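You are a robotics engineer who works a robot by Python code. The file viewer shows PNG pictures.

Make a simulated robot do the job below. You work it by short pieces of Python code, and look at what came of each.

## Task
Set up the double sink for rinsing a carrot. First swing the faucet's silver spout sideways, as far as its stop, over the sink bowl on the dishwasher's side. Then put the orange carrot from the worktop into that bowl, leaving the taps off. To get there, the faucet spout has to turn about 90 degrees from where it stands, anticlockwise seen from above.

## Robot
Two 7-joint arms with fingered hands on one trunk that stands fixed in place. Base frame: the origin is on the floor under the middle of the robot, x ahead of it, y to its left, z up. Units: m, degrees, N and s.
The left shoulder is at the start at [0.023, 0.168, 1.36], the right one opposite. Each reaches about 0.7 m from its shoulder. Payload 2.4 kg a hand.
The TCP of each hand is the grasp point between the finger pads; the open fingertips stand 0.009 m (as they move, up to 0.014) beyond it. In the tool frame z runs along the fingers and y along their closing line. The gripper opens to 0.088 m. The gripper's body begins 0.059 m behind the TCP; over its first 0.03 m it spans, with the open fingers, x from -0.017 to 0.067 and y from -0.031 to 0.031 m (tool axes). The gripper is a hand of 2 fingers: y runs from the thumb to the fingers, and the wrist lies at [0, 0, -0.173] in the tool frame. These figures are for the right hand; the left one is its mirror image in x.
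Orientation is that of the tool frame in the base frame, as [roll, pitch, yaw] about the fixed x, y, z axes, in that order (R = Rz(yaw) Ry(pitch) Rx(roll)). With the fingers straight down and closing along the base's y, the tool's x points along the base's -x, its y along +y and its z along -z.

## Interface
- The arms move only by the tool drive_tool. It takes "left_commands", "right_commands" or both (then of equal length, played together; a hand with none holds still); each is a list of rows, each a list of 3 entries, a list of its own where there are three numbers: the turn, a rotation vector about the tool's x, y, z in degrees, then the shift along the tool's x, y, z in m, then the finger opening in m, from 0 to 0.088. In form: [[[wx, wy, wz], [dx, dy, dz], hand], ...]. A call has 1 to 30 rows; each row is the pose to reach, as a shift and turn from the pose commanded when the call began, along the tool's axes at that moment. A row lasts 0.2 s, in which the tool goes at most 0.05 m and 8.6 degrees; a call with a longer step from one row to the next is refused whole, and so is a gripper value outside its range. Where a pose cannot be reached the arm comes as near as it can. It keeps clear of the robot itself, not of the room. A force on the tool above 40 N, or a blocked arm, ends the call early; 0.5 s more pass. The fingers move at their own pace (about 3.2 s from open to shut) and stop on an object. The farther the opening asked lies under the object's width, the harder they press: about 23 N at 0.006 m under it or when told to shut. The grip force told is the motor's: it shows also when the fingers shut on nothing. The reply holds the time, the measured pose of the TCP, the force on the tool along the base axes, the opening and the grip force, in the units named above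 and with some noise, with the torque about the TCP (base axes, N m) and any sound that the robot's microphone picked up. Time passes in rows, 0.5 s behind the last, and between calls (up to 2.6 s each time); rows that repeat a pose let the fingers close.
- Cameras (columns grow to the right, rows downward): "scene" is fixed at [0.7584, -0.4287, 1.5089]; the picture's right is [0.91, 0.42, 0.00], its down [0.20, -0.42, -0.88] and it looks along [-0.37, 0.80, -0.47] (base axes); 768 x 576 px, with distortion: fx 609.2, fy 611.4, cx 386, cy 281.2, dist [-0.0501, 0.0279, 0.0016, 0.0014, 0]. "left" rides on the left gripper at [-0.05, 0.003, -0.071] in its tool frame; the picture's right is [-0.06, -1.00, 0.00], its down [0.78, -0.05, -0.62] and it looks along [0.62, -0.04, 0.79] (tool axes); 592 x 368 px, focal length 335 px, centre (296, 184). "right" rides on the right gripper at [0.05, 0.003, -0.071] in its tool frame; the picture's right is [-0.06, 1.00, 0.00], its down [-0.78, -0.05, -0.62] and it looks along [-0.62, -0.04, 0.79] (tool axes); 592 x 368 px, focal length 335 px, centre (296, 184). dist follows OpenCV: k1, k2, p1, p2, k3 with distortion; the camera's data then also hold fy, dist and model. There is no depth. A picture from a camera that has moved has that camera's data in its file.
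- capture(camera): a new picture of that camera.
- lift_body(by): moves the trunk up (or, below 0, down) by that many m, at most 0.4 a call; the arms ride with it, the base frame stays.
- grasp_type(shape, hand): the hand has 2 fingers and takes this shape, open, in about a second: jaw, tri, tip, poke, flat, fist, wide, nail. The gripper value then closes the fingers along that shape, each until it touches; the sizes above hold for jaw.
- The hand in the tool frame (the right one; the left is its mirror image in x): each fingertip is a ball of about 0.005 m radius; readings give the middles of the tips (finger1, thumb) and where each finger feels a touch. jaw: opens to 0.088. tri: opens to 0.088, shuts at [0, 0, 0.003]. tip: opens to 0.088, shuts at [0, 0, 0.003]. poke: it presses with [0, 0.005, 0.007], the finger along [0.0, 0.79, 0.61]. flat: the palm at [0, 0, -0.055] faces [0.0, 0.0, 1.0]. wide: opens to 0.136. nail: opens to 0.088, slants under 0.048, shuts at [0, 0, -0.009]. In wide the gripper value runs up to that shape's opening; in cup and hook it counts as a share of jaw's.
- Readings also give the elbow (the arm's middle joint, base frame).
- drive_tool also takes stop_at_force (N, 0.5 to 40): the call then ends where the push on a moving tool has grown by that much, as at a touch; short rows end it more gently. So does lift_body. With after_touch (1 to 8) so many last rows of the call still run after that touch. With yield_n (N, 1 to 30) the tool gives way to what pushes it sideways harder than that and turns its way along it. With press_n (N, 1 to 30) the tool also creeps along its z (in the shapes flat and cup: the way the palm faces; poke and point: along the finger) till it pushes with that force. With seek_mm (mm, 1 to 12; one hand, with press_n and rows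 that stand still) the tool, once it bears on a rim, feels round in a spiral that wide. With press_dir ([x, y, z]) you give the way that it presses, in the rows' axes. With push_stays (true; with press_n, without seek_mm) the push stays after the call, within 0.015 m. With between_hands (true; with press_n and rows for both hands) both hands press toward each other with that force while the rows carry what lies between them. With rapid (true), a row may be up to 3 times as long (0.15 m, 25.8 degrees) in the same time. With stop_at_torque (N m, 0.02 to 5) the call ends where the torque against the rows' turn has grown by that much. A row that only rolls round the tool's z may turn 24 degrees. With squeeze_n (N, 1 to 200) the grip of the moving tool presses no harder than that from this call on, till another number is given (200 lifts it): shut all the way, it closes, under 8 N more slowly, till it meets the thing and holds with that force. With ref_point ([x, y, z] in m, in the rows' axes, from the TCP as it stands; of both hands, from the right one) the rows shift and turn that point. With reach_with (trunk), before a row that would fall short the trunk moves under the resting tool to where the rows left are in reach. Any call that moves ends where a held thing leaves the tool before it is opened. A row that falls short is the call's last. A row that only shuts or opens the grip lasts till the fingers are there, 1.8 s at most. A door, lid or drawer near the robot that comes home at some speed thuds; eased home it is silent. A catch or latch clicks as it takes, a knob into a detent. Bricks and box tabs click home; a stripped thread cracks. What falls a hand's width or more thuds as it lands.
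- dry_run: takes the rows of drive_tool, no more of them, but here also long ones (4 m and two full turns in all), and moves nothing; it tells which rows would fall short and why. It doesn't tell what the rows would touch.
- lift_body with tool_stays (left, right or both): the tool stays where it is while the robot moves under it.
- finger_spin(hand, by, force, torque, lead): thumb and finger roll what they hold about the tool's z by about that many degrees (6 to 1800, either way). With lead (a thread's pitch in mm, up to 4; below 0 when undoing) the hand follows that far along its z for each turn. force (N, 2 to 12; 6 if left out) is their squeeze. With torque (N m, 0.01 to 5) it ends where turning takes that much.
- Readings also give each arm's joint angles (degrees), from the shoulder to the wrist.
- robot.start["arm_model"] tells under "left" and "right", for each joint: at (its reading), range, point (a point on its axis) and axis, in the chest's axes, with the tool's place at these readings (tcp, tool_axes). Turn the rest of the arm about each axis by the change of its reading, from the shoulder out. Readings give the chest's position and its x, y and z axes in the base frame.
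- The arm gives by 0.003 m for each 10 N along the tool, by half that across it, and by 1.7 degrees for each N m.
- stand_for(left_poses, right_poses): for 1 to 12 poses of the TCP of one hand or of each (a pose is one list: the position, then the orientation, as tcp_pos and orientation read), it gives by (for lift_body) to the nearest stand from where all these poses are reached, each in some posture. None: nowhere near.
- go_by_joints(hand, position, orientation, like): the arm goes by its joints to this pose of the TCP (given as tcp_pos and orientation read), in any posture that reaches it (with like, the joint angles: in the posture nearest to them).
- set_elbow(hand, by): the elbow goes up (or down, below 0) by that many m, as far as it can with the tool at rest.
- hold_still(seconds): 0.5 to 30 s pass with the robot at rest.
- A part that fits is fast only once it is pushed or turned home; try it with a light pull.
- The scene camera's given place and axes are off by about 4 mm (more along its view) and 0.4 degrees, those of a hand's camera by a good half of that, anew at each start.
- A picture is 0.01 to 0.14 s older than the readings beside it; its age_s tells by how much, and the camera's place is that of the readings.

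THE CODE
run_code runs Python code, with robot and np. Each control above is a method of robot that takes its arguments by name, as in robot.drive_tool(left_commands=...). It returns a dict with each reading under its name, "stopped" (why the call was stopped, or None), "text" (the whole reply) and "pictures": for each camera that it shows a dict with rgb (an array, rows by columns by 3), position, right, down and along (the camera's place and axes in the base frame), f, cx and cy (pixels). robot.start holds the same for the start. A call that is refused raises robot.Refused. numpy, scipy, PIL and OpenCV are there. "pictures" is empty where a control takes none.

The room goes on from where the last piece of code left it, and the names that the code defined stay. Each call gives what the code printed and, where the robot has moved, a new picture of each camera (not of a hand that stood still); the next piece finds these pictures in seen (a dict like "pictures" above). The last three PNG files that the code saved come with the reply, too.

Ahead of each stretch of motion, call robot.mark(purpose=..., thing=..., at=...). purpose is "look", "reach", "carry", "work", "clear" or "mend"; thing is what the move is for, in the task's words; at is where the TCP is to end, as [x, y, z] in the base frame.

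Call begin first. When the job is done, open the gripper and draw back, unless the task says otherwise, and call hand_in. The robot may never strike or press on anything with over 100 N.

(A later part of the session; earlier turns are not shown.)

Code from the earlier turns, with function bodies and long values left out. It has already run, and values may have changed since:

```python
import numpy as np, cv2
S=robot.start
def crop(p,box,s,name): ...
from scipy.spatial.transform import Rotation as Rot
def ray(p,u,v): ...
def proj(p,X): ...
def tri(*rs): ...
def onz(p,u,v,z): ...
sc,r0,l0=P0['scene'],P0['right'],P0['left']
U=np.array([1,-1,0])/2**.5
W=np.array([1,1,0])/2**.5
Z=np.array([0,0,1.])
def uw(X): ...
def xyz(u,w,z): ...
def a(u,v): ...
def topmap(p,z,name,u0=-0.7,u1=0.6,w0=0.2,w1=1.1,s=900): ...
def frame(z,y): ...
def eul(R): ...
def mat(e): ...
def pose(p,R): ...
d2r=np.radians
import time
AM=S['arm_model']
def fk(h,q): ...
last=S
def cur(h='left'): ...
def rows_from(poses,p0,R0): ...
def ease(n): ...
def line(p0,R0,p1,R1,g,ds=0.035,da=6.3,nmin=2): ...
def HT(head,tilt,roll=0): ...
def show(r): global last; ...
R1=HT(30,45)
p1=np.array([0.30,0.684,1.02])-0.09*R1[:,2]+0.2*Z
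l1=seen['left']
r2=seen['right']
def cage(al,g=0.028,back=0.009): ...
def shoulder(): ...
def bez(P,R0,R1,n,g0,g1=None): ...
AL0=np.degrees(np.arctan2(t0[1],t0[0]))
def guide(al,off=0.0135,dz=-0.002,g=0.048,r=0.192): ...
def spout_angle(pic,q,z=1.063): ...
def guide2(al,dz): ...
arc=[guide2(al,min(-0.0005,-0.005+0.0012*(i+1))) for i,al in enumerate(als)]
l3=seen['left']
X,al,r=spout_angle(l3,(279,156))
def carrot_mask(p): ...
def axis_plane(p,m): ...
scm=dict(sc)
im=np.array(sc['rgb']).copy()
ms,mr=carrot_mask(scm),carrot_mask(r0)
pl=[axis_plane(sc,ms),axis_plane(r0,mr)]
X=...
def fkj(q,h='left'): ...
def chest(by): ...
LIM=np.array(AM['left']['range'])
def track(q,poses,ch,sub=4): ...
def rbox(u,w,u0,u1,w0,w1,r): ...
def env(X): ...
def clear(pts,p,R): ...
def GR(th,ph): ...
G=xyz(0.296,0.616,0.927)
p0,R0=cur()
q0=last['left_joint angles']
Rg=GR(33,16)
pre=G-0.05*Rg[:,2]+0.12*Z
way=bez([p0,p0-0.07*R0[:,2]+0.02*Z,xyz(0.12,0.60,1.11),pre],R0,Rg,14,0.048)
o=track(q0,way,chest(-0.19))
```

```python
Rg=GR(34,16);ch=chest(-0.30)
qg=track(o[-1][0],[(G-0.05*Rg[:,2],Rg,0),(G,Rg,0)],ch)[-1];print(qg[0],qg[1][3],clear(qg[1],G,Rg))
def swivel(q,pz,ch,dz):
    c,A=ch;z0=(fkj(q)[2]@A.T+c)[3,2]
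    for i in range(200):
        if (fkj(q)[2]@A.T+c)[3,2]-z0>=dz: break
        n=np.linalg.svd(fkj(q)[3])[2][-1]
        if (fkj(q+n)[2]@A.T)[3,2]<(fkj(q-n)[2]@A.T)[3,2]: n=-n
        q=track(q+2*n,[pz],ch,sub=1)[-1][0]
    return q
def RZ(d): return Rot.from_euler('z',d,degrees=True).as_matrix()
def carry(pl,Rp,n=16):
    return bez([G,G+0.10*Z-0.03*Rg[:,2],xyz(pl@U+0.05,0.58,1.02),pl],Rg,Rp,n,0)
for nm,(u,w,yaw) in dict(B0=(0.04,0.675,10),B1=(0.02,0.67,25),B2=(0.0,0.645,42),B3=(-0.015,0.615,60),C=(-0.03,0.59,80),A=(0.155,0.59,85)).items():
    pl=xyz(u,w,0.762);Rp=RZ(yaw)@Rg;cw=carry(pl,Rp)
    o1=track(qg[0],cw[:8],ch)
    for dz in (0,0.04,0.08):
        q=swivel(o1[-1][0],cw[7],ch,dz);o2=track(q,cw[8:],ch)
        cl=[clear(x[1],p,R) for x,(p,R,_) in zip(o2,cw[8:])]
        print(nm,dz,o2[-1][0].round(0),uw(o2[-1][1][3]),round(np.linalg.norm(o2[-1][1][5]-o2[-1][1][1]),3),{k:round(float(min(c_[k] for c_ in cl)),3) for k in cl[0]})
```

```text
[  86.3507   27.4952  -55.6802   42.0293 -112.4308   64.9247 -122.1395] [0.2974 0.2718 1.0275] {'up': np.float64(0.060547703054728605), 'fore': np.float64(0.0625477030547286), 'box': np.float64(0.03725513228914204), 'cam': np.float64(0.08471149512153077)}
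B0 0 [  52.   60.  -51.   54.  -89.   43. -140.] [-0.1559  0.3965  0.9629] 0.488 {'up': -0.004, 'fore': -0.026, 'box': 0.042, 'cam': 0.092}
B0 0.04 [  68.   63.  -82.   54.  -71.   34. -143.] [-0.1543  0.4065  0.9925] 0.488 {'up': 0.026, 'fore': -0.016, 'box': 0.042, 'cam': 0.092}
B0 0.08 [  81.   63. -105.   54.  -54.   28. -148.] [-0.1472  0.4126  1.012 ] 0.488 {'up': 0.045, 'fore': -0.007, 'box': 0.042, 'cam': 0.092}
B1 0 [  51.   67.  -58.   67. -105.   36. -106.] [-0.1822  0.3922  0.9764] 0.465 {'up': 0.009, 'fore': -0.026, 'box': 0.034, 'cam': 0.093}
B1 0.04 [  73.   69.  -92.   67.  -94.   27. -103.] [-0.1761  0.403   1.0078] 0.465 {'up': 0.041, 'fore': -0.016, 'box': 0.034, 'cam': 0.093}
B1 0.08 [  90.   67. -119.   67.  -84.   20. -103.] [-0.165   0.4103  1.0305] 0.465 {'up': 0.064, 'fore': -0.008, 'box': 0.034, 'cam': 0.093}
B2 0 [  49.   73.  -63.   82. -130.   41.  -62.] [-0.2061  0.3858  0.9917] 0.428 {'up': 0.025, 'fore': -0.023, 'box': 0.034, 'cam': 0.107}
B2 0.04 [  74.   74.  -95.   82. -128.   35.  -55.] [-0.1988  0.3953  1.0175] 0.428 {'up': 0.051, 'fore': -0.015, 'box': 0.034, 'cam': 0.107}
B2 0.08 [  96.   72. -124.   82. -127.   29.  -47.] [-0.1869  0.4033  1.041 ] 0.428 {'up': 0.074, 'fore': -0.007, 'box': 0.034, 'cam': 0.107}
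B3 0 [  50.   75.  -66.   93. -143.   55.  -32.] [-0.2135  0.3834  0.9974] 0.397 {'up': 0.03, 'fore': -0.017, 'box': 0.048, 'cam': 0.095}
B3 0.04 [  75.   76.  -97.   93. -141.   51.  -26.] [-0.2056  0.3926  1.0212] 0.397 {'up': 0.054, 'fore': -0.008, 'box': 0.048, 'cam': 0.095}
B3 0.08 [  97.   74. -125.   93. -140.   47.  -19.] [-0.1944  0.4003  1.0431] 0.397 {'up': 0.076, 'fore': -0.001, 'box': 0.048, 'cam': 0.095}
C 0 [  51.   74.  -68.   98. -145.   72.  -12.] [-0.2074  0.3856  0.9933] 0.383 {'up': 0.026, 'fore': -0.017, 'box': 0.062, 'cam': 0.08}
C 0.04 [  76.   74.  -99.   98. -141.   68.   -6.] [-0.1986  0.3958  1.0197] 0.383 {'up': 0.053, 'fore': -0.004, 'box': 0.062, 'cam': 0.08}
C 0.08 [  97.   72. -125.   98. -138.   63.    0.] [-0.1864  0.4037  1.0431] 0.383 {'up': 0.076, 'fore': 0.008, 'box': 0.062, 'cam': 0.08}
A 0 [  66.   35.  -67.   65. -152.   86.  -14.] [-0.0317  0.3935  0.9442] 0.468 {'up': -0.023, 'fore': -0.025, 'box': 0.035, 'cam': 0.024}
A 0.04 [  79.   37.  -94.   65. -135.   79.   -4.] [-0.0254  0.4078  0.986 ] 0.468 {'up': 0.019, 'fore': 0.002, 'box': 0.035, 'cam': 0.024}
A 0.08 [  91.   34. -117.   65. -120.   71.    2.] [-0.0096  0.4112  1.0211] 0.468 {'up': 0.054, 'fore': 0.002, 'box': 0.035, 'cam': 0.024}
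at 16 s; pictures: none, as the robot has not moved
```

```python
rng=np.random.default_rng(0)
def place(u,w,yaw,roll,pit):
    Rr=RZ(yaw)@Rot.from_rotvec(W*d2r(pit)).as_matrix()@Rot.from_rotvec(U*d2r(roll)).as_matrix()
    return xyz(u,w,0.762),Rr@Rg
def carrot_ok(u,w,yaw):
    s=np.linspace(-0.042,0.123,12);cu=u+s*np.cos(d2r(yaw));cw=w+s*np.sin(d2r(yaw))
    return (np.hypot(cu-0.06,cw-0.588)).min(),rbox(cu,cw,-0.095,0.222,0.415,0.755,0.06).min()
res=[];t=time.time()
while time.time()-t<50:
    u,w,yaw,roll=rng.uniform(-0.06,0.19),rng.uniform(0.45,0.72),rng.uniform(-60,110),rng.uniform(-35,5)
    dd,dw=carrot_ok(u,w,yaw)
    if dd<0.075 or dw<0.045: continue
    by=rng.choice([-0.24,-0.2,-0.16,-0.12]);ch2=chest(by)
    pl,Rp=place(u,w,yaw,roll,0);wr=pl-0.173*Rp[:,2]
    d=np.linalg.norm(wr-ch2[0]-ch2[1]@np.array(AM['left']['point'][1]))
    if d>0.51 or env(wr[None])[0]<0.06: continue
    cw=line(G+(by+0.3)*Z,Rg,pl,Rp,0,ds=0.08,da=18)
    o2=track(qg[0],cw,ch2,sub=2);cl=clear(o2[-1][1],pl,Rp)
    res.append((min(cl.values()),u,w,yaw,roll,by,d,dd,*o2[-1][0]))
res.sort(reverse=True);print(len(res))
np.set_printoptions(linewidth=200);print(np.array(res[:30]).round(3))
```

```text
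1383
[[   0.015    0.055    0.5    -12.941  -18.913   -0.12     0.51     0.087   31.109   40.047  -44.29    38.059  -76.543   51.494 -172.   ]
 [   0.012   -0.035    0.585   90.916   -6.489   -0.12     0.497    0.095   32.039   41.577  -55.916   48.266 -159.61    48.323   -7.455]
 [   0.012   -0.018    0.582   98.524  -13.759   -0.12     0.497    0.078   31.854   39.959  -52.677   48.414 -159.331   48.466   -0.074]
 [   0.012   -0.022    0.585  100.017  -19.826   -0.12     0.494    0.081   28.823   41.883  -49.133   50.513 -158.684   43.73     2.233]
 [   0.012    0.05     0.502  -19.178  -25.841   -0.16     0.506    0.085   36.261   44.278  -46.41    41.267  -76.999   64.549 -171.173]
 [   0.012    0.051    0.503  -13.36   -17.612   -0.12     0.509    0.085   30.497   40.538  -43.77    38.414  -76.273   50.799 -172.   ]
 [   0.012   -0.03     0.588   84.313   -5.906   -0.12     0.496    0.089   31.449   42.287  -55.998   49.19  -160.066   44.997  -12.4  ]
 [   0.012   -0.016    0.586   91.243  -18.534   -0.12     0.493    0.076   28.517   42.824  -49.934   51.166 -156.942   39.81    -6.176]
 [   0.011   -0.026    0.587   97.102   -5.494   -0.16     0.478    0.085   35.19    46.41   -56.89    59.955 -156.689   61.709   -2.518]
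 [   0.011   -0.025    0.578  100.234   -3.443   -0.12     0.506    0.085   36.554   35.698  -57.701   41.464 -159.869   56.31    -2.256]
 [   0.011   -0.023    0.585   97.701   -4.476   -0.16     0.479    0.083   35.922   45.464  -57.405   59.309 -157.006   63.259   -2.29 ]
 [   0.01     0.05     0.489   -7.679  -25.027   -0.12     0.506    0.1     29.492   41.497  -44.791   41.009  -75.561   52.734 -165.706]
 [   0.01    -0.038    0.585   91.474  -12.717   -0.12     0.492    0.098   28.735   44.137  -52.425   51.526 -157.927   43.638   -6.113]
 [   0.01    -0.018    0.58    98.898  -16.835   -0.12     0.493    0.079   29.726   41.382  -51.007   51.292 -159.512   46.812    1.916]
 [   0.01    -0.024    0.579   93.956   -7.842   -0.12     0.496    0.085   32.406   40.392  -55.635   49.119 -160.159   50.841   -3.852]
 [   0.01    -0.016    0.581   93.439   -4.337   -0.12     0.503    0.076   35.42    37.093  -57.477   44.148 -160.8     52.571   -6.058]
 [   0.009   -0.022    0.589   78.706   -1.772   -0.12     0.497    0.081   32.62    41.062  -57.762   48.003 -162.363   44.971  -16.525]
 [   0.009    0.054    0.504   -8.937  -16.156   -0.12     0.502    0.084   28.094   42.52   -44.85    44.42   -76.734   44.809 -168.983]
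 [   0.009   -0.029    0.576   94.839   -7.778   -0.12     0.494    0.09    31.62    41.252  -55.64    50.687 -160.217   51.742   -2.482]
 [   0.009   -0.026    0.579   90.842   -5.575   -0.12     0.495    0.086   32.421   40.727  -56.662   49.428 -160.777   50.747   -6.253]
 [   0.009   -0.023    0.578  100.95    -4.185   -0.16     0.478    0.084   35.981   44.979  -57.524   59.961 -156.965   66.244    0.653]
 [   0.009   -0.028    0.578   93.53    -4.698   -0.12     0.497    0.089   33.178   39.898  -57.113   48.249 -160.657   52.841   -4.68 ]
 [   0.008   -0.032    0.575   96.994  -13.391   -0.12     0.488    0.093   28.549   43.557  -52.72    54.189 -159.606   48.702    1.175]
 [   0.008   -0.024    0.582   91.772   -6.039   -0.16     0.47     0.084   33.071   48.706  -56.856   64.325 -157.455   59.279   -4.218]
 [   0.008   -0.016    0.58   103.983  -15.681   -0.16     0.469    0.076   31.381   47.655  -52.09    64.504 -156.776   59.299    7.47 ]
 [   0.008   -0.021    0.583   89.556   -7.623   -0.16     0.468    0.081   32.243   49.447  -56.114   65.085 -157.208   56.633   -5.491]
 [   0.008   -0.02     0.574  101.238   -8.36    -0.16     0.471    0.081   33.75    46.68   -55.764   63.595 -157.004   64.159    3.493]
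 [   0.008   -0.021    0.582   86.664   -3.191   -0.12     0.498    0.081   33.354   39.868  -57.741   47.969 -161.719   49.836   -9.966]
 [   0.008   -0.013    0.572  102.879  -12.289   -0.12     0.496    0.075   32.595   38.575  -53.657   49.268 -160.459   54.012    4.61 ]
 [   0.008   -0.031    0.587   87.615   -7.301   -0.16     0.468    0.091   31.305   51.029  -56.027   65.342 -156.668   54.36    -7.359]]
at 16 s; pictures: none, as the robot has not moved
```

```python
def swang(pts):
    a=pts[5]-pts[1];a/=np.linalg.norm(a);e=pts[3]-pts[1];e-=a*(e@a);l=np.cross(Z,a);l/=np.linalg.norm(l);return np.degrees(np.arctan2(e@np.cross(a,l),e@l))
def to_swivel(q,pz,ch,target):
    c,A=ch;q=np.array(q,float)
    f=lambda q:swang(fkj(q)[2]@A.T+c)
    for i in range(150):
        if f(q)>=target: break
        n=np.linalg.svd(fkj(q)[3])[2][-1]
        if f(q+n)<f(q-n): n=-n
        q=track(q+3*n,[pz],ch,sub=1)[-1][0]
    return q
print(swang(qg[1]))
for sw in (25,50):
  qs=to_swivel(qg[0],(G,Rg,0),ch,sw);print(sw,qs)
  res=[];t=time.time()
  while time.time()-t<25:
    u,w,yaw,roll=rng.uniform(-0.06,0.19),rng.uniform(0.45,0.72),rng.uniform(-60,100),rng.uniform(-30,5)
    dd,dw=carrot_ok(u,w,yaw)
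    if dd<0.075 or dw<0.045: continue
    by=rng.choice([-0.3,-0.24,-0.2,-0.16,-0.12]);ch2=chest(by)
    pl,Rp=place(u,w,yaw,roll,0);wr=pl-0.173*Rp[:,2]
    d=np.linalg.norm(wr-ch2[0]-ch2[1]@np.array(AM['left']['point'][1]))
    if d>0.51 or env(wr[None])[0]<0.06: continue
    cw=line(G+(by+0.3)*Z,Rg,pl,Rp,0,ds=0.08,da=18)
    o2=track(qs,cw,ch2,sub=2);cl=clear(o2[-1][1],pl,Rp)
    res.append((min(cl.values()),u,w,yaw,roll,by,d,dd,*o2[-1][0]))
  res.sort(reverse=True);print(np.array(res[:14]).round(3))
```

```text
-30.60966376337031
25 [ 107.7963   28.2555 -119.8182   42.0262  -57.6643   44.5296 -124.2991]
[[   0.042   -0.027    0.584   98.208   -1.699   -0.24     0.43     0.087   96.23    50.959 -145.987   81.502 -122.405   54.428   25.496]
 [   0.041   -0.024    0.586   96.224  -11.22    -0.24     0.419    0.084   97.088   57.007 -144.441   85.528 -130.617   47.36    30.395]
 [   0.041   -0.024    0.585   97.354   -7.261   -0.24     0.423    0.084   97.088   54.113 -145.521   84.154 -126.871   50.523   28.935]
 [   0.04    -0.018    0.586   94.061  -12.88    -0.2      0.443    0.078   85.606   52.207 -140.66    76.376 -133.353   40.709   33.395]
 [   0.04    -0.031    0.583   96.316   -2.52    -0.24     0.425    0.091   96.709   52.956 -146.045   83.524 -125.471   53.433   25.71 ]
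 [   0.039   -0.02     0.588   98.788  -21.291   -0.16     0.466    0.079   72.448   50.278 -132.281   65.925 -138.965   32.386   43.323]
 [   0.038   -0.025    0.587   95.953    4.895   -0.3      0.405    0.085  109.604   55.137 -147.      90.717 -120.695   66.491   16.333]
 [   0.038   -0.024    0.586   93.727    3.624   -0.2      0.459    0.084   84.792   42.999 -144.765   69.177 -120.4     51.253   21.163]
 [   0.038   -0.027    0.583   98.083    1.626   -0.3      0.4      0.087  110.587   56.968 -147.      92.476 -121.186   65.59    19.295]
 [   0.038   -0.022    0.578   98.535    2.59    -0.24     0.433    0.083   95.46    47.715 -146.122   80.337 -119.386   58.329   24.06 ]
 [   0.037   -0.017    0.588   80.669  -11.024   -0.16     0.465    0.076   75.5     48.21  -139.598   66.472 -141.834   30.008   30.546]
 [   0.037   -0.028    0.586   86.99    -5.327   -0.2      0.442    0.087   85.923   51.673 -142.539   76.693 -134.435   42.871   25.856]
 [   0.037   -0.024    0.579   97.917   -9.861   -0.24     0.416    0.084   97.343   55.978 -144.868   86.635 -129.562   50.092   31.981]
 [   0.037    0.139    0.582   83.363  -25.084   -0.24     0.452    0.08    94.271   36.861 -143.201   72.36  -125.453   31.973   33.913]]
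50 [ 114.5291   22.6584 -145.3896   42.0211  -27.8091   38.4599 -134.196 ]
[[   0.078    0.138    0.588   78.286  -16.18    -0.3      0.43     0.077  157.47    29.054 -147.     143.685   35.873  -35.47  -117.826]
 [   0.069    0.149    0.58    79.247  -17.658   -0.3      0.428    0.089  139.546   27.4   -147.     116.942   51.236  -28.28  -128.039]
 [   0.059    0.151    0.576   78.443  -10.777   -0.3      0.432    0.091  150.835   10.602 -147.     134.176   41.066  -23.7   -110.124]
 [   0.058    0.139    0.572   92.737  -18.103   -0.3      0.427    0.078  170.     -23.    -147.     144.     -34.956  -52.966  -20.438]
 [   0.057    0.149    0.569   78.881   -8.912   -0.3      0.429    0.091  141.542   11.018 -147.     119.016   60.147  -22.208 -126.959]
 [   0.056    0.146    0.567   80.709   -8.138   -0.3      0.428    0.089  141.173    9.277 -147.     118.808   64.251  -22.04  -128.332]
 [   0.056    0.139    0.572   82.271   -1.859   -0.24     0.47     0.081  125.7      8.283 -147.     108.851   79.11   -26.495 -142.563]
 [   0.055    0.141    0.576   78.909   -3.016   -0.3      0.437    0.082  147.484   -0.238 -147.     125.524   56.962  -15.011 -120.   ]
 [   0.055    0.152    0.579   82.76   -11.332   -0.3      0.439    0.092  148.759    5.963 -147.     129.863   44.93   -18.058 -106.742]
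 [   0.054    0.142    0.586   90.302  -13.977   -0.24     0.474    0.082  143.741    7.788 -147.     135.521   31.597  -22.195  -88.544]
 [   0.053    0.136    0.576   78.348    1.115   -0.3      0.438    0.077  147.09    -5.076 -147.     125.177   50.64   -11.657 -113.999]
 [   0.053    0.142    0.577   80.944   -1.895   -0.2      0.497    0.082  113.38    12.696 -147.      96.846   79.618  -30.396 -148.717]
 [   0.052    0.148    0.575   77.381   -5.381   -0.2      0.491    0.089  107.102   16.935 -147.      86.105   74.085  -30.615 -150.509]
 [   0.051    0.152    0.563   89.383  -18.696   -0.3      0.423    0.092  139.043   15.558 -147.     118.986   56.389  -25.145 -114.346]]
at 16 s; pictures: none, as the robot has not moved
```

```python
def chest_now(): return np.array(last['chest position']),np.array(last['chest axes']).T
p0,R0=cur();cn=chest_now()
back=p0-0.06*R0[:,2]-0.025*W
ret=line(p0,R0,back,R0,0.052,ds=0.022)
qb=track(last['left_joint angles'],ret,cn)[-1][0]
pre=G-0.05*Rg[:,2]+0.11*Z
qn=track(qb,line(back,R0,pre,Rg,0),cn)[-1][0]
for sw in (10,15,20):
    qp=to_swivel(qn,(pre,Rg,0),cn,sw)
    qq=track(qp,[(G-0.05*Rg[:,2],Rg,0),(G,Rg,0)],chest(-0.3))[-1][0]
    print(sw,qp.round(0),qq.round(0))
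    for by in (-0.24,-0.2):
      for yaw,roll in ((85,-10),(92,-6)):
        pl,Rp=place(-0.024,0.586,yaw,roll,0);G2=G+(by+0.3)*Z
        cw=bez([G2,xyz(0.1,0.58,G2[2]+0.02),xyz(0.0,0.59,0.98),pl],Rg,Rp,18,0)
        o2=track(qq,cw,chest(by));cl=[clear(x[1],p,R) for x,(p,R,_) in zip(o2,cw)]
        print('   ',by,yaw,o2[-1][0].round(0),{k:round(float(min(c_[k] for c_ in cl)),3) for k in cl[0]})
qp=to_swivel(qn,(pre,Rg,0),cn,15)
for s in np.linspace(0,1,8):
    P,Rr,pts,_=fkj(qb+(qp-qb)*s);P=cn[1]@P+cn[0];print(uw(P),env(P[None]))
```

```text
10 [ 105.   35. -104.   50.  -75.   53. -117.] [ 102.   30. -102.   42.  -74.   50. -121.]
    -0.24 85 [  88.   65. -129.   88. -139.   48.   16.] {'up': 0.118, 'fore': 0.025, 'box': 0.066, 'cam': 0.068}
    -0.24 92 [  88.   61. -129.   85. -134.   55.   19.] {'up': 0.115, 'fore': 0.036, 'box': 0.073, 'cam': 0.074}
    -0.2 85 [  78.   59. -127.   78. -141.   43.   20.] {'up': 0.133, 'fore': 0.033, 'box': 0.066, 'cam': 0.068}
    -0.2 92 [  78.   54. -127.   75. -134.   50.   21.] {'up': 0.129, 'fore': 0.037, 'box': 0.073, 'cam': 0.074}
15 [ 107.   35. -110.   50.  -70.   51. -118.] [ 104.   30. -109.   42.  -69.   48. -122.]
    -0.24 85 [  93.   63. -137.   88. -138.   46.   20.] {'up': 0.127, 'fore': 0.029, 'box': 0.066, 'cam': 0.068}
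    -0.24 92 [  93.   58. -137.   85. -132.   53.   22.] {'up': 0.125, 'fore': 0.038, 'box': 0.073, 'cam': 0.074}
    -0.2 85 [  82.   57. -134.   78. -140.   41.   24.] {'up': 0.14, 'fore': 0.036, 'box': 0.066, 'cam': 0.068}
    -0.2 92 [  82.   52. -135.   75. -132.   47.   24.] {'up': 0.137, 'fore': 0.038, 'box': 0.073, 'cam': 0.074}
20 [ 110.   34. -117.   50.  -64.   49. -119.] [ 106.   29. -114.   42.  -63.   46. -123.]
    -0.24 85 [  97.   61. -144.   88. -138.   44.   23.] {'up': 0.135, 'fore': 0.033, 'box': 0.066, 'cam': 0.068}
    -0.24 92 [  96.   56. -144.   85. -131.   50.   25.] {'up': 0.133, 'fore': 0.039, 'box': 0.073, 'cam': 0.074}
    -0.2 85 [  85.   55. -140.   78. -139.   39.   27.] {'up': 0.146, 'fore': 0.037, 'box': 0.066, 'cam': 0.068}
    -0.2 92 [  85.   50. -141.   75. -130.   45.   27.] {'up': 0.143, 'fore': 0.039, 'box': 0.073, 'cam': 0.074}
[0.0582 0.6674 1.0938] [0.0688]
[0.1042 0.654  1.0668] [0.0882]
[0.1443 0.6373 1.0477] [0.1256]
[0.1784 0.6208 1.0368] [0.1285]
[0.2072 0.6074 1.034 ] [0.1167]
[0.2315 0.5992 1.0395] [0.1195]
[0.252  0.5975 1.0536] [0.1336]
[0.2691 0.6022 1.0769] [0.1569]
at 16 s; pictures: none, as the robot has not moved
```

```python
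FL=lambda v:[float(x) for x in v]
robot.mark(purpose='clear',thing="faucet's silver spout",at=FL(back))
last=robot.drive_tool(left_commands=rows_from(ret,p0,R0));print(last['stopped'],last['left_tcp_pos'],back,last['left_force'])
if last['stopped'] is None:
    robot.mark(purpose='reach',thing='orange carrot',at=FL(pre))
    show(robot.go_by_joints(hand='left',position=FL(pre),orientation=FL(eul(Rg)),like=FL(qp)));print(pre,eul(Rg))
```

```text
None [0.5132, 0.4306, 1.0944] [0.5132 0.4308 1.0938] [0.2, -0.7, -0.7]
clock: 19.3
left_tcp_pos: [0.6167, 0.2352, 1.0769]
left_orientation: [164.1, 34.0, 135.1]
left_force: [0.2, -1.1, 0.0]
left_torque: [0.0, 0.0, 0.01]
left_opening: 0.0525
left_grasp_force: 0.0
left_shape: jaw
left_fingertips: [[0.0005, 0.0315, 0.0035], [0.0003, -0.0314, 0.0035]]
left_joint angles: [109.0, 35.7, -112.1, 53.3, -69.9, 49.9, -116.4]
left_elbow: [0.2667, 0.3058, 1.2189]
right_tcp_pos: [0.3565, 0.0315, 1.1184]
right_orientation: [-179.8, -0.1, -179.9]
right_force: [0.6, 0.3, 1.1]
right_torque: [-0.02, 0.02, -0.03]
right_opening: 0.0879
right_grasp_force: 0.1
right_shape: jaw
right_fingertips: [[-0.0002, 0.0496, 0.0034], [0.0, -0.0501, 0.0031]]
right_joint angles: [94.9, 10.5, -65.0, 94.8, 93.5, -115.1, -4.7]
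right_elbow: [0.3066, -0.1907, 1.1874]
trunk travel left (down, up): [-0.399, 0.451]
chest position: [0.0211, 0.0018, 1.1697]
chest axes: [[0.9977, -0.0001, -0.0681], [0.0, 1.0, -0.0011], [0.0681, 0.0011, 0.9977]]
[0.6161 0.2355 1.0768] [164.  34. 135.]
at 19 s; pictures: scene, left
```

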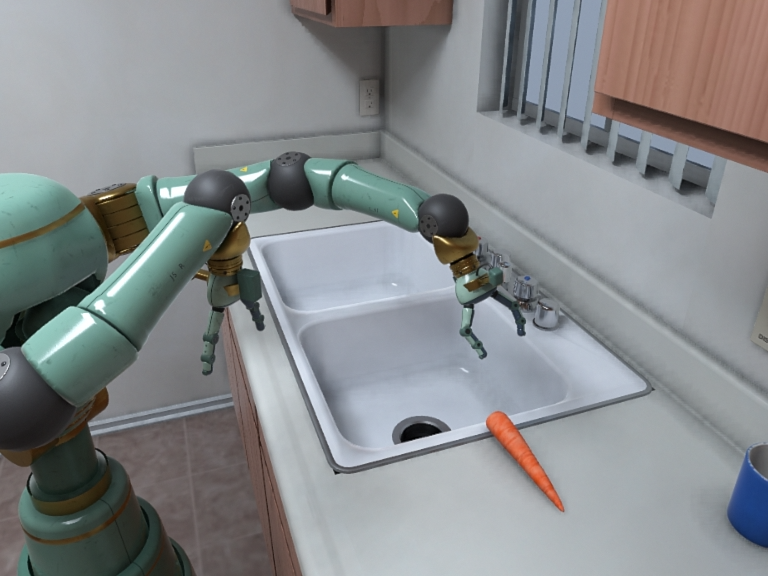

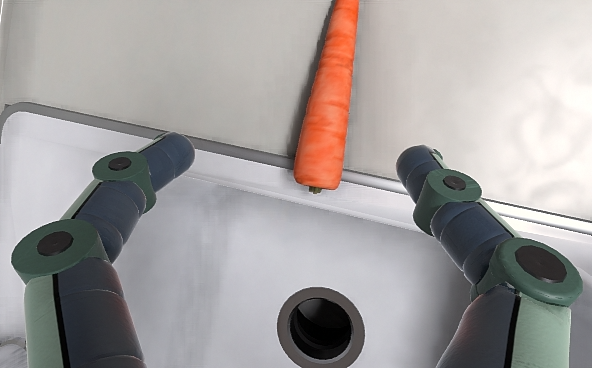

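```python
l4=seen['left']
robot.mark(purpose='reach',thing='orange carrot',at=FL(pre-0.11*Z))
show(robot.lift_body(by=-0.11))
l5=robot.capture(camera='left')['pictures']['left']
m4,m5=carrot_mask(l4),carrot_mask(l5)
def edge_plane(p,m,v0,v1):
    ds=[]
    for v in range(v0,v1,4):
        us=np.nonzero(m[v])[0];ds.append(ray(p,us[0]-.5,v)[1]+ray(p,us[-1]+.5,v)[1])
    return np.array(p['position']),np.linalg.svd(np.array(ds))[2][-1]
pls=[edge_plane(l4,m4,2,170),pl[0][:2],pl[1][:2]]
for k in (1,2):
  for u in (0.26,0.30,0.36):
    X=np.linalg.solve(np.array([pls[0][1],pls[k][1],U]),[pls[0][0]@pls[0][1],pls[k][0]@pls[k][1],u]);print(k,uw(X))
print(uw(tri(ray(l4,315,191),ray(r0,350+785/8-.44,130+188/8-.44))[0]))
```

```text
clock: 21.3
left_tcp_pos: [0.6164, 0.2349, 0.9682]
left_orientation: [164.0, 34.1, 135.1]
left_force: [-0.2, -0.5, 0.4]
left_torque: [0.0, 0.01, 0.04]
left_opening: 0.0525
left_grasp_force: 0.0
left_shape: jaw
left_fingertips: [[0.0005, 0.0315, 0.0035], [0.0003, -0.0314, 0.0035]]
left_joint angles: [101.5, 41.5, -86.0, 61.6, -92.0, 60.4, -109.6]
left_elbow: [0.2704, 0.3262, 1.073]
right_tcp_pos: [0.3563, 0.0306, 1.01]
right_orientation: [-179.8, 0.0, -179.9]
right_force: [0.4, -0.6, -0.7]
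right_torque: [-0.03, -0.01, 0.03]
right_opening: 0.0879
right_grasp_force: 0.0
right_shape: jaw
right_fingertips: [[-0.0002, 0.0496, 0.0034], [0.0, -0.0501, 0.0031]]
right_joint angles: [98.6, 10.8, -64.4, 98.4, 95.5, -115.4, -0.9]
right_elbow: [0.3211, -0.1953, 1.0756]
trunk travel left (down, up): [-0.289, 0.561]
chest position: [0.0351, 0.0011, 1.0576]
chest axes: [[0.992, -0.0001, -0.1265], [0.0, 1.0, -0.0011], [0.1265, 0.0011, 0.992]]
Traceback (most recent call last):
  File "code25", line 12, in <module>
    pls=[edge_plane(l4,m4,2,170),pl[0][:2],pl[1][:2]]
                                 ~~~~~^^^^
IndexError: invalid index to scalar variable.
at 21 s; pictures: scene, right, left
```

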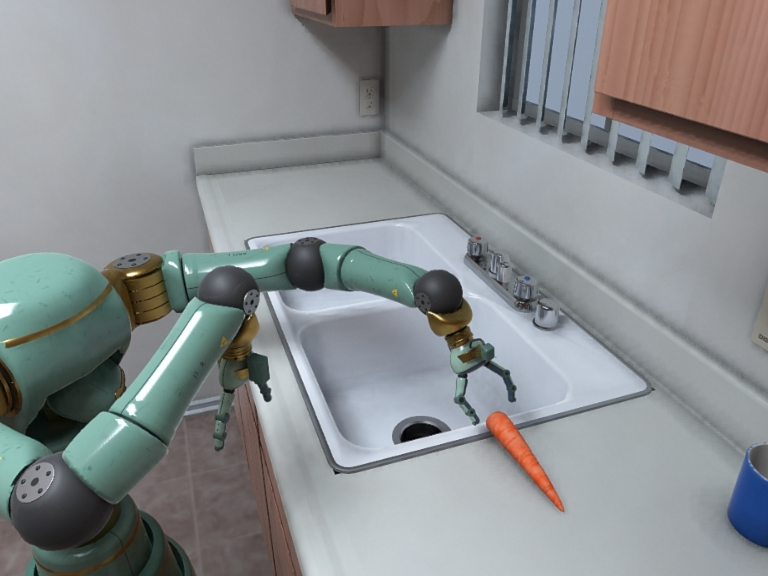

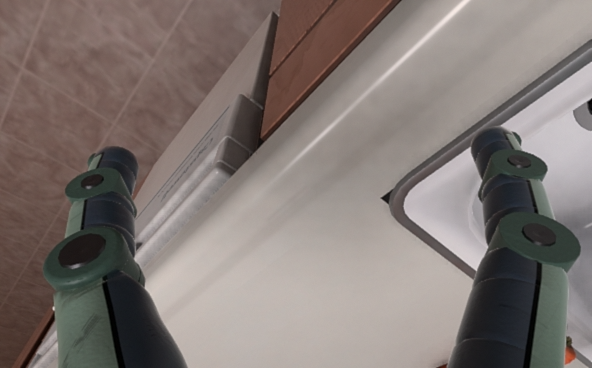

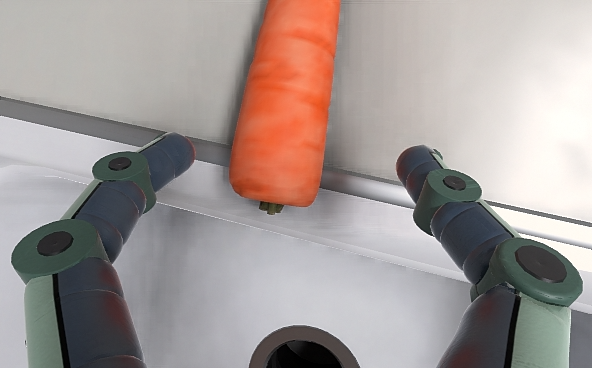

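```python
pls=[edge_plane(l4,m4,2,170),edge_plane(l5,m5,2,175),axis_plane(sc,ms)[:2],axis_plane(r0,mr)[:2]]
for k in (0,2,3):
  for u in (0.26,0.30,0.36):
    X=np.linalg.solve(np.array([pls[1][1],pls[k][1],U]),[pls[1][0]@pls[1][1],pls[k][0]@pls[k][1],u]);print(k,uw(X))
X,e=tri(ray(l4,315,191),ray(l5,271,209),ray(r0,350+785/8-.44,130+188/8-.44));print(uw(X),e)
print(uw(tri(ray(l4,315,191),ray(l5,271,209))[0]))
r5=seen['right'];X,e=tri(ray(r0,337,52.5),ray(r2,358,119),ray(r5,381,198),ray(sc,335,473));print('corner',uw(X),e)
zax=lambda u:0.933-(u-0.255)*0.018/0.165
for p_,m_,vs in ((l4,m4,range(180,0,-15)),(l5,m5,range(190,0,-20))):
    for v in vs:
        us=np.nonzero(m_[v])[0];o_,d1=ray(p_,us[0]-.5,v);d2=ray(p_,us[-1]+.5,v)[1];d=d1+d2
        z=0.93
        for i in range(3): X=o_+d*(z-o_[2])/d[2];z=zax(X@U)
        n=np.cross(d1,U);n/=np.linalg.norm(n);print(uw(X),round(2*abs((X-o_)@n),4))
```

```text
0 [0.26   0.6164 0.9313]
0 [0.3    0.6177 0.9318]
0 [0.36   0.6196 0.9325]
2 [0.26   0.62   0.9172]
2 [0.3    0.6229 0.9115]
2 [0.36   0.6272 0.903 ]
3 [0.26   0.6163 0.9317]
3 [0.3    0.6191 0.9263]
3 [0.36   0.6233 0.9182]
[0.2509 0.6149 0.9314] [0.0006839350326485578, 0.0007276970897576508, 0.00014554740563410673]
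[0.2517 0.6138 0.9377]
corner [0.2624 0.3747 0.9154] [0.0013506308205987554, 0.0012967989573092473, 0.0016203202960968814, 0.0036117615627806795]
[0.2596 0.614  0.9325] 0.0297
[0.2697 0.6164 0.9314] 0.0325
[0.2803 0.617  0.9302] 0.0318
[0.2908 0.6176 0.9291] 0.0312
[0.3014 0.6182 0.9279] 0.0292
[0.312  0.6189 0.9268] 0.0286
[0.3227 0.6195 0.9256] 0.0266
[0.3334 0.6201 0.9245] 0.0246
[0.3442 0.6204 0.9233] 0.0232
[0.355  0.6207 0.9221] 0.0205
[0.3658 0.621  0.9209] 0.0192
[0.3766 0.622  0.9198] 0.0179
[0.2579 0.614  0.9327] 0.0298
[0.265  0.6161 0.9319] 0.0335
[0.2725 0.6171 0.9311] 0.0335
[0.2801 0.6174 0.9303] 0.0328
[0.2877 0.6182 0.9294] 0.0317
[0.2954 0.6183 0.9286] 0.0314
[0.3031 0.6189 0.9278] 0.0307
[0.3109 0.6192 0.9269] 0.0293
[0.3186 0.6198 0.9261] 0.0286
[0.3264 0.6201 0.9252] 0.0271
at 21 s; pictures: none, as the robot has not moved
```

```python
Rg=GR(35,16)
C=xyz(0.304,0.619,0.928);G=C-0.0035*Rg[:,2]
p0,R0=cur()
print(np.linalg.norm(G-0.173*Rg[:,2]-shoulder()))
app=line(p0,R0,G,Rg,0.045,ds=0.012)
dr=robot.dry_run(left_commands=rows_from(app,p0,R0));print(dr['text'])
if 'every row is in reach' in dr['text']:
    robot.mark(purpose='reach',thing='orange carrot',at=FL(G))
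    last=robot.drive_tool(left_commands=rows_from(app,p0,R0));l6=last['pictures'].get('left')
    print(last['stopped'],uw(cur()[0]),uw(G),last['left_force'],last.get('left_touch'))
    if last['stopped'] is None and np.linalg.norm(cur()[0]-G)<0.003 and np.linalg.norm(last['left_force'])<5:
        show(robot.drive_tool(left_commands=[[[0,0,0],[0,0,0],0.0]],squeeze_n=15))
```

```text
0.5065800332874385
every row is in reach
left fingertips at the last pose, as now bent (base frame): [[0.67, 0.248, 0.933], [0.635, 0.199, 0.919]]
None [0.3025 0.619  0.9298] [0.3021 0.618  0.9308] [-0.6, 0.0, 1.2] [None, [0.0028, -0.0305, 0.0087]]
clock: 25.0
left_tcp_pos: [0.6505, 0.2238, 0.9294]
left_orientation: [163.9, 34.7, 134.9]
left_force: [-0.3, -0.4, -0.6]
left_mean force: [0.12, 0.04, 0.55]
left_torque: [0.01, -0.02, 0.0]
left_opening: 0.0218
left_grasp_force: 14.8
left_shape: jaw
left_fingertips: [[-0.0003, 0.0161, 0.0031], [0.0, -0.0153, 0.0029]]
left_touch: [[0.0, 0.0141, 0.0019], [-0.0014, -0.0122, 0.0018]]
left_joint angles: [96.7, 31.6, -84.9, 44.9, -90.1, 55.5, -117.9]
left_elbow: [0.2975, 0.286, 1.0572]
right_tcp_pos: [0.3566, 0.031, 1.009]
right_orientation: [-179.9, -0.1, -179.9]
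right_force: [-0.4, -0.9, -0.3]
right_mean force: [-0.13, 0.09, 0.0]
right_torque: [-0.01, 0.03, 0.01]
right_opening: 0.0879
right_grasp_force: 0.1
right_shape: jaw
right_fingertips: [[-0.0002, 0.0496, 0.0034], [0.0, -0.0501, 0.0031]]
right_joint angles: [98.5, 10.8, -64.5, 98.4, 95.5, -115.3, -0.9]
right_elbow: [0.3182, -0.1929, 1.0777]
left joints allow a turn about the tool's z of: [50.0, -290.0]
trunk travel left (down, up): [-0.289, 0.561]
chest position: [0.0354, 0.0011, 1.0576]
chest axes: [[0.9919, -0.0001, -0.1268], [0.0, 1.0, -0.001], [0.1268, 0.001, 0.9919]]
at 25 s; pictures: scene, left
```

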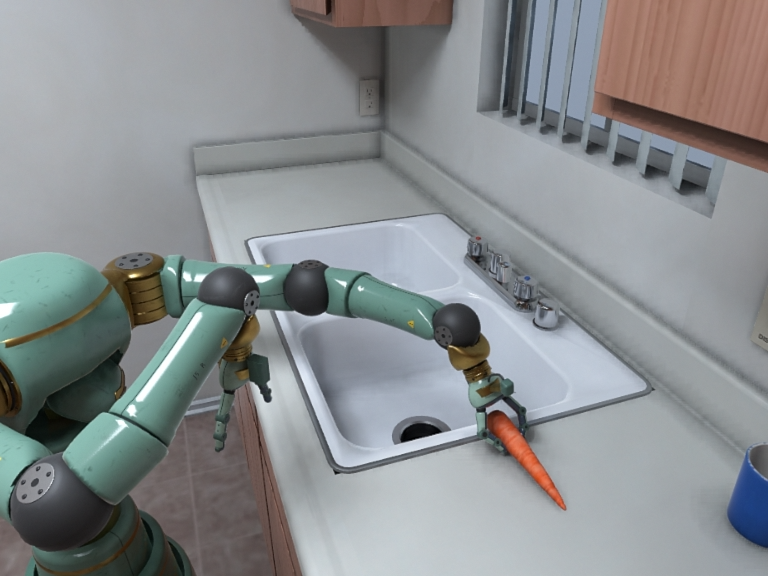

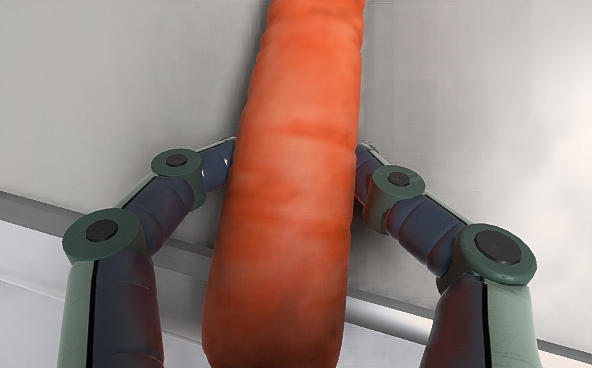

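```python
G,Rg=cur();l7=seen['left']
robot.mark(purpose='carry',thing='orange carrot',at=FL(G+0.11*Z))
show(robot.lift_body(by=0.11))
```

```text
clock: 27.1
left_tcp_pos: [0.6528, 0.2231, 1.0397]
left_orientation: [164.3, 35.0, 135.1]
left_force: [-0.5, 0.1, -0.7]
left_torque: [0.01, 0.0, 0.03]
left_opening: 0.0218
left_grasp_force: 14.7
left_shape: jaw
left_fingertips: [[-0.0003, 0.0161, 0.0031], [0.0, -0.0153, 0.0029]]
left_touch: [[0.0005, 0.014, 0.0024], [-0.0007, -0.0133, 0.002]]
left_joint angles: [92.4, 23.2, -79.4, 27.9, -89.0, 56.8, -128.5]
left_elbow: [0.2966, 0.2499, 1.1673]
right_tcp_pos: [0.357, 0.0311, 1.1187]
right_orientation: [-179.9, -0.1, -179.9]
right_force: [0.3, -0.1, 0.6]
right_torque: [0.0, 0.0, 0.01]
right_opening: 0.0879
right_grasp_force: 0.2
right_shape: jaw
right_fingertips: [[-0.0002, 0.0496, 0.0034], [0.0, -0.0501, 0.0031]]
right_joint angles: [95.0, 10.5, -65.0, 94.8, 93.5, -115.1, -4.7]
right_elbow: [0.306, -0.1941, 1.1835]
trunk travel left (down, up): [-0.399, 0.451]
chest position: [0.0217, 0.0012, 1.1705]
chest axes: [[0.9976, -0.0001, -0.0689], [0.0, 1.0, -0.0009], [0.0689, 0.0009, 0.9976]]
at 27 s; pictures: scene, right, left
```

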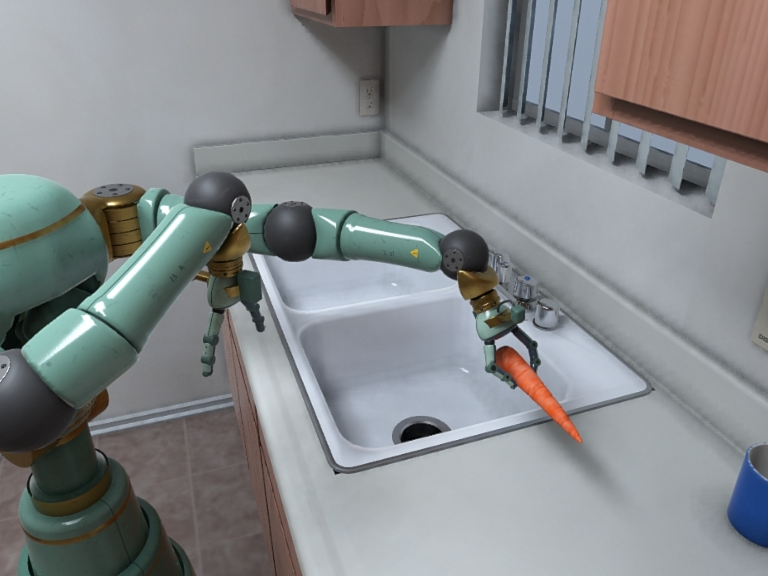

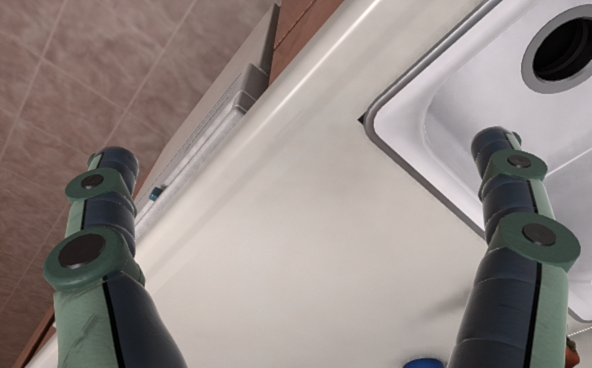

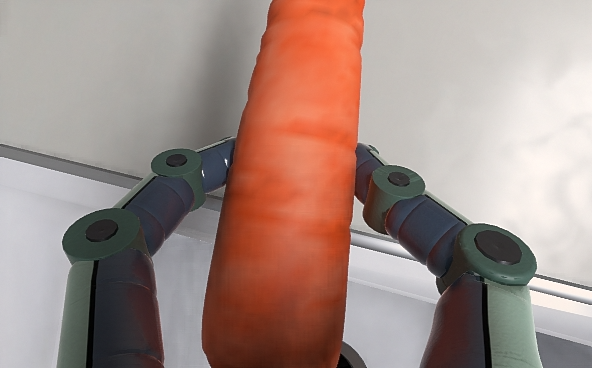

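```python
cn=chest_now();p0,R0=cur();q0=np.array(last['left_joint angles'])
TIPt=Rg.T@(xyz(0.419,0.625,0.915)-G);HEADt=Rg.T@(xyz(0.255,0.616,0.933)-G)
PL,RP=place(-0.026,0.586,87,-9,0);print(uw(RP[:,1]),uw(RP[:,2]),uw(PL+RP@TIPt),uw(PL+RP@HEADt))
for mid,yaw in (((0.0,0.57,0.97),80),((0.02,0.56,0.99),70),((0.04,0.57,0.98),60)):
  for sw in (25,35):
    PM=xyz(*mid);RM=place(0,0,yaw,-8,0)[1]
    qm=to_swivel(track(q0,line(p0,R0,PM,RM,0),cn)[-1][0],(PM,RM,0),cn,sw)
    dn=bez([PM,PL+0.10*Z,PL],RM,RP,10,0)
    o2=track(qm,dn,cn);cl=[clear(x[1],p,R) for x,(p,R,_) in zip(o2,dn)]
    jp=[]
    for s in np.linspace(0,1,15):
        P,Rr,pts,_=fkj(q0+(qm-q0)*s);P=cn[1]@P+cn[0];Rr=cn[1]@Rr
        jp.append((env(np.linspace(P+Rr@HEADt,P+Rr@TIPt,6))-np.linspace(0.017,0.003,6)).min())
    print(mid,sw,qm.round(0),o2[-1][0].round(0),{k:round(float(min(c_[k] for c_ in cl)),3) for k in cl[0]},round(min(jp),3))
```

```text
[-0.9917 -0.1044  0.0748] [-0.1205  0.5545 -0.8234] [-0.0243  0.7033  0.7467] [-0.0268  0.5393  0.7659]
(0.0, 0.57, 0.97) 25 [ 131.   72. -147.  109. -124.   66.   -1.] [  84.   52. -143.   76. -139.   39.   32.] {'up': 0.15, 'fore': 0.036, 'box': 0.07, 'cam': 0.068} 0.03
(0.0, 0.57, 0.97) 35 [ 131.   72. -147.  109. -124.   66.   -1.] [  84.   52. -143.   76. -139.   39.   32.] {'up': 0.15, 'fore': 0.036, 'box': 0.07, 'cam': 0.068} 0.03
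(0.02, 0.56, 0.99) 25 [ 135.   73. -147.  112. -123.   65.  -10.] [  83.   52. -142.   76. -139.   39.   31.] {'up': 0.15, 'fore': 0.036, 'box': 0.067, 'cam': 0.068} 0.047
(0.02, 0.56, 0.99) 35 [ 135.   73. -147.  112. -123.   65.  -10.] [  83.   52. -142.   76. -139.   39.   31.] {'up': 0.15, 'fore': 0.036, 'box': 0.067, 'cam': 0.068} 0.047
(0.04, 0.57, 0.98) 25 [ 132.   70. -147.  108. -122.   56.  -18.] [  83.   53. -141.   76. -139.   40.   31.] {'up': 0.149, 'fore': 0.036, 'box': 0.065, 'cam': 0.068} 0.074
(0.04, 0.57, 0.98) 35 [ 132.   70. -147.  108. -122.   56.  -18.] [  83.   53. -141.   76. -139.   40.   31.] {'up': 0.149, 'fore': 0.036, 'box': 0.065, 'cam': 0.068} 0.074
at 27 s; pictures: none, as the robot has not moved
```

```python
PM=xyz(0.04,0.57,0.98);RM=place(0,0,60,-8,0)[1]
qn=track(q0,line(p0,R0,PM,RM,0),cn)[-1][0]
for sw in range(0,25):
    qn=to_swivel(qn,(PM,RM,0),cn,sw)
    if qn[2]<-136: break
qm=qn
dn=bez([PM,PL+0.10*Z,PL],RM,RP,10,0)
o2=track(qm,dn,cn);cl=[clear(x[1],p,R) for x,(p,R,_) in zip(o2,dn)]
print(sw,qm,o2[-1][0],{k:round(float(min(c_[k] for c_ in cl)),3) for k in cl[0]})
robot.mark(purpose='carry',thing='orange carrot',at=FL(PM))
show(robot.go_by_joints(hand='left',position=FL(PM),orientation=FL(eul(RM)),like=FL(qm)))
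```

```text
17 [ 124.0153   73.5954 -136.191   108.2319 -123.4324   59.1874  -21.1367] [  80.8356   54.0671 -136.3872   75.9352 -139.7172   41.1481   28.1229] {'up': 0.145, 'fore': 0.035, 'box': 0.065, 'cam': 0.068}
clock: 30.1
left_tcp_pos: [0.4329, 0.3747, 0.9805]
left_orientation: [173.4, 34.0, -159.5]
left_force: [0.5, -0.6, 0.3]
left_torque: [0.0, -0.01, 0.0]
left_opening: 0.0218
left_grasp_force: 15.2
left_shape: jaw
left_fingertips: [[-0.0003, 0.0161, 0.0031], [0.0, -0.0153, 0.0029]]
left_touch: [[-0.0006, 0.0141, 0.0021], [-0.001, -0.0123, 0.0029]]
left_joint angles: [120.1, 74.8, -130.6, 109.0, -123.9, 61.7, -22.1]
left_elbow: [0.1264, 0.4242, 1.1921]
right_tcp_pos: [0.3566, 0.0303, 1.1183]
right_orientation: [-179.9, -0.1, -179.9]
right_force: [0.5, 1.0, -1.0]
right_torque: [-0.02, 0.0, -0.01]
right_opening: 0.0879
right_grasp_force: 0.1
right_shape: jaw
right_fingertips: [[-0.0002, 0.0496, 0.0034], [0.0, -0.0501, 0.0031]]
right_joint angles: [94.6, 10.5, -64.6, 94.7, 93.1, -115.5, -4.9]
right_elbow: [0.3059, -0.1938, 1.1854]
trunk travel left (down, up): [-0.399, 0.451]
chest position: [0.02, 0.0019, 1.1698]
chest axes: [[0.9977, -0.0001, -0.0675], [0.0, 1.0, -0.0016], [0.0675, 0.0016, 0.9977]]
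at 30 s; pictures: scene, left
```

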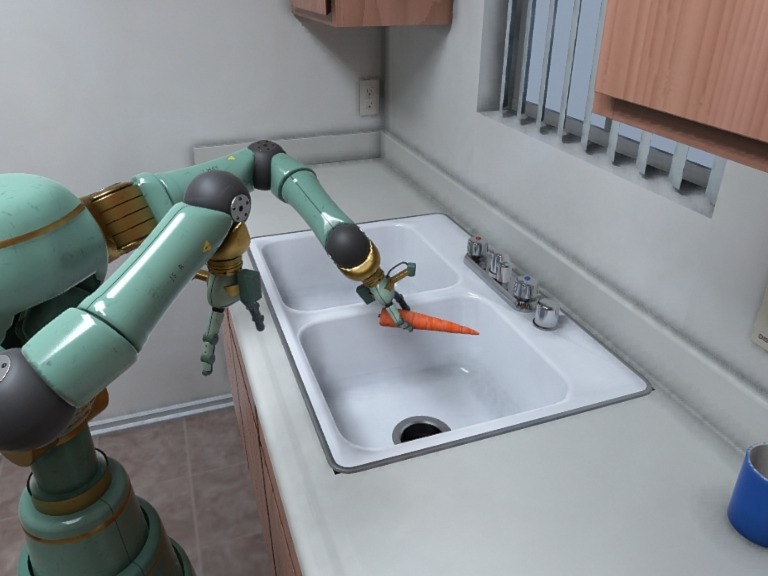

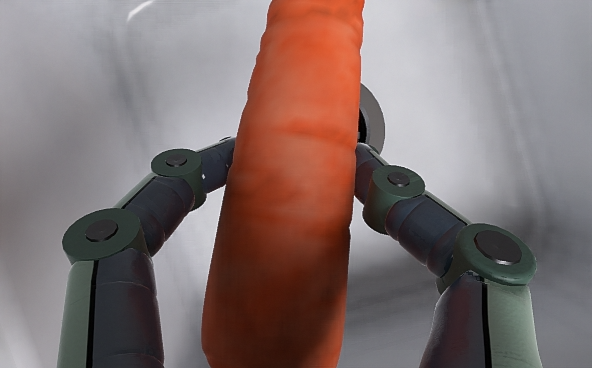

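```python
l8=seen['left'];topmap(l8,0.745,'a.png',u0=-0.2,u1=0.4,w0=0.3,w1=0.9,s=1200)
cn=chest_now();p0,R0=cur()
dn=bez([p0,PL+0.11*Z,PL+0.028*Z],R0,RP,9,0.0)
dr=robot.dry_run(left_commands=rows_from(dn+[(PL-0.02*Z,RP,0)],p0,R0));print(dr['text'])
if 'every row is in reach' in dr['text']:
    robot.mark(purpose='carry',thing='orange carrot',at=FL(PL))
    show(robot.drive_tool(left_commands=rows_from(dn,p0,R0)))
    cn=chest_now()
    for dz in (0.028,0,-0.02):
        o2=track(last['left_joint angles'],[(PL+dz*Z,RP,0)],cn);print(dz,clear(o2[-1][1],PL+dz*Z,RP))
```

```text
every row is in reach
left fingertips at the last pose, as now bent (base frame): [[0.385, 0.444, 0.74], [0.409, 0.425, 0.738]]
clock: 32.4
left_tcp_pos: [0.396, 0.4325, 0.7887]
left_orientation: [175.1, 34.5, -131.8]
left_force: [0.8, -0.1, -0.3]
left_torque: [0.0, 0.01, 0.01]
left_opening: 0.0218
left_grasp_force: 14.7
left_shape: jaw
left_fingertips: [[-0.0003, 0.0161, 0.0031], [0.0, -0.0153, 0.0029]]
left_touch: [[-0.0006, 0.0136, 0.0027], [-0.0007, -0.0131, 0.0026]]
left_joint angles: [80.1, 62.0, -125.1, 84.2, -141.9, 49.1, 20.6]
left_elbow: [0.1781, 0.3955, 1.1162]
right_tcp_pos: [0.3565, 0.0303, 1.1181]
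right_orientation: [-179.8, -0.1, -179.9]
right_force: [-0.5, 0.5, -0.5]
right_torque: [0.01, 0.02, -0.01]
right_opening: 0.0879
right_grasp_force: 0.1
right_shape: jaw
right_fingertips: [[-0.0002, 0.0496, 0.0034], [0.0, -0.0501, 0.0031]]
right_joint angles: [94.6, 10.4, -64.5, 94.7, 93.2, -115.5, -4.8]
right_elbow: [0.3058, -0.1896, 1.1853]
left joints allow a turn about the tool's z of: [200.0, -170.0]
trunk travel left (down, up): [-0.399, 0.451]
chest position: [0.0212, 0.0009, 1.1685]
chest axes: [[0.9977, -0.0001, -0.0678], [0.0, 1.0, -0.0016], [0.0678, 0.0016, 0.9977]]
0.028 {'up': np.float64(0.15013151525260798), 'fore': np.float64(0.045352859638454986), 'box': np.float64(0.07043035150582666), 'cam': np.float64(0.06773229332208221)}
0 {'up': np.float64(0.13300365113209472), 'fore': np.float64(0.03342216780443057), 'box': np.float64(0.07043035150582666), 'cam': np.float64(0.06773229332208221)}
-0.02 {'up': np.float64(0.11914837393457227), 'fore': np.float64(0.024776154836945903), 'box': np.float64(0.07043035150582666), 'cam': np.float64(0.06773229332208221)}
at 32 s; pictures: scene, left, a.png
```

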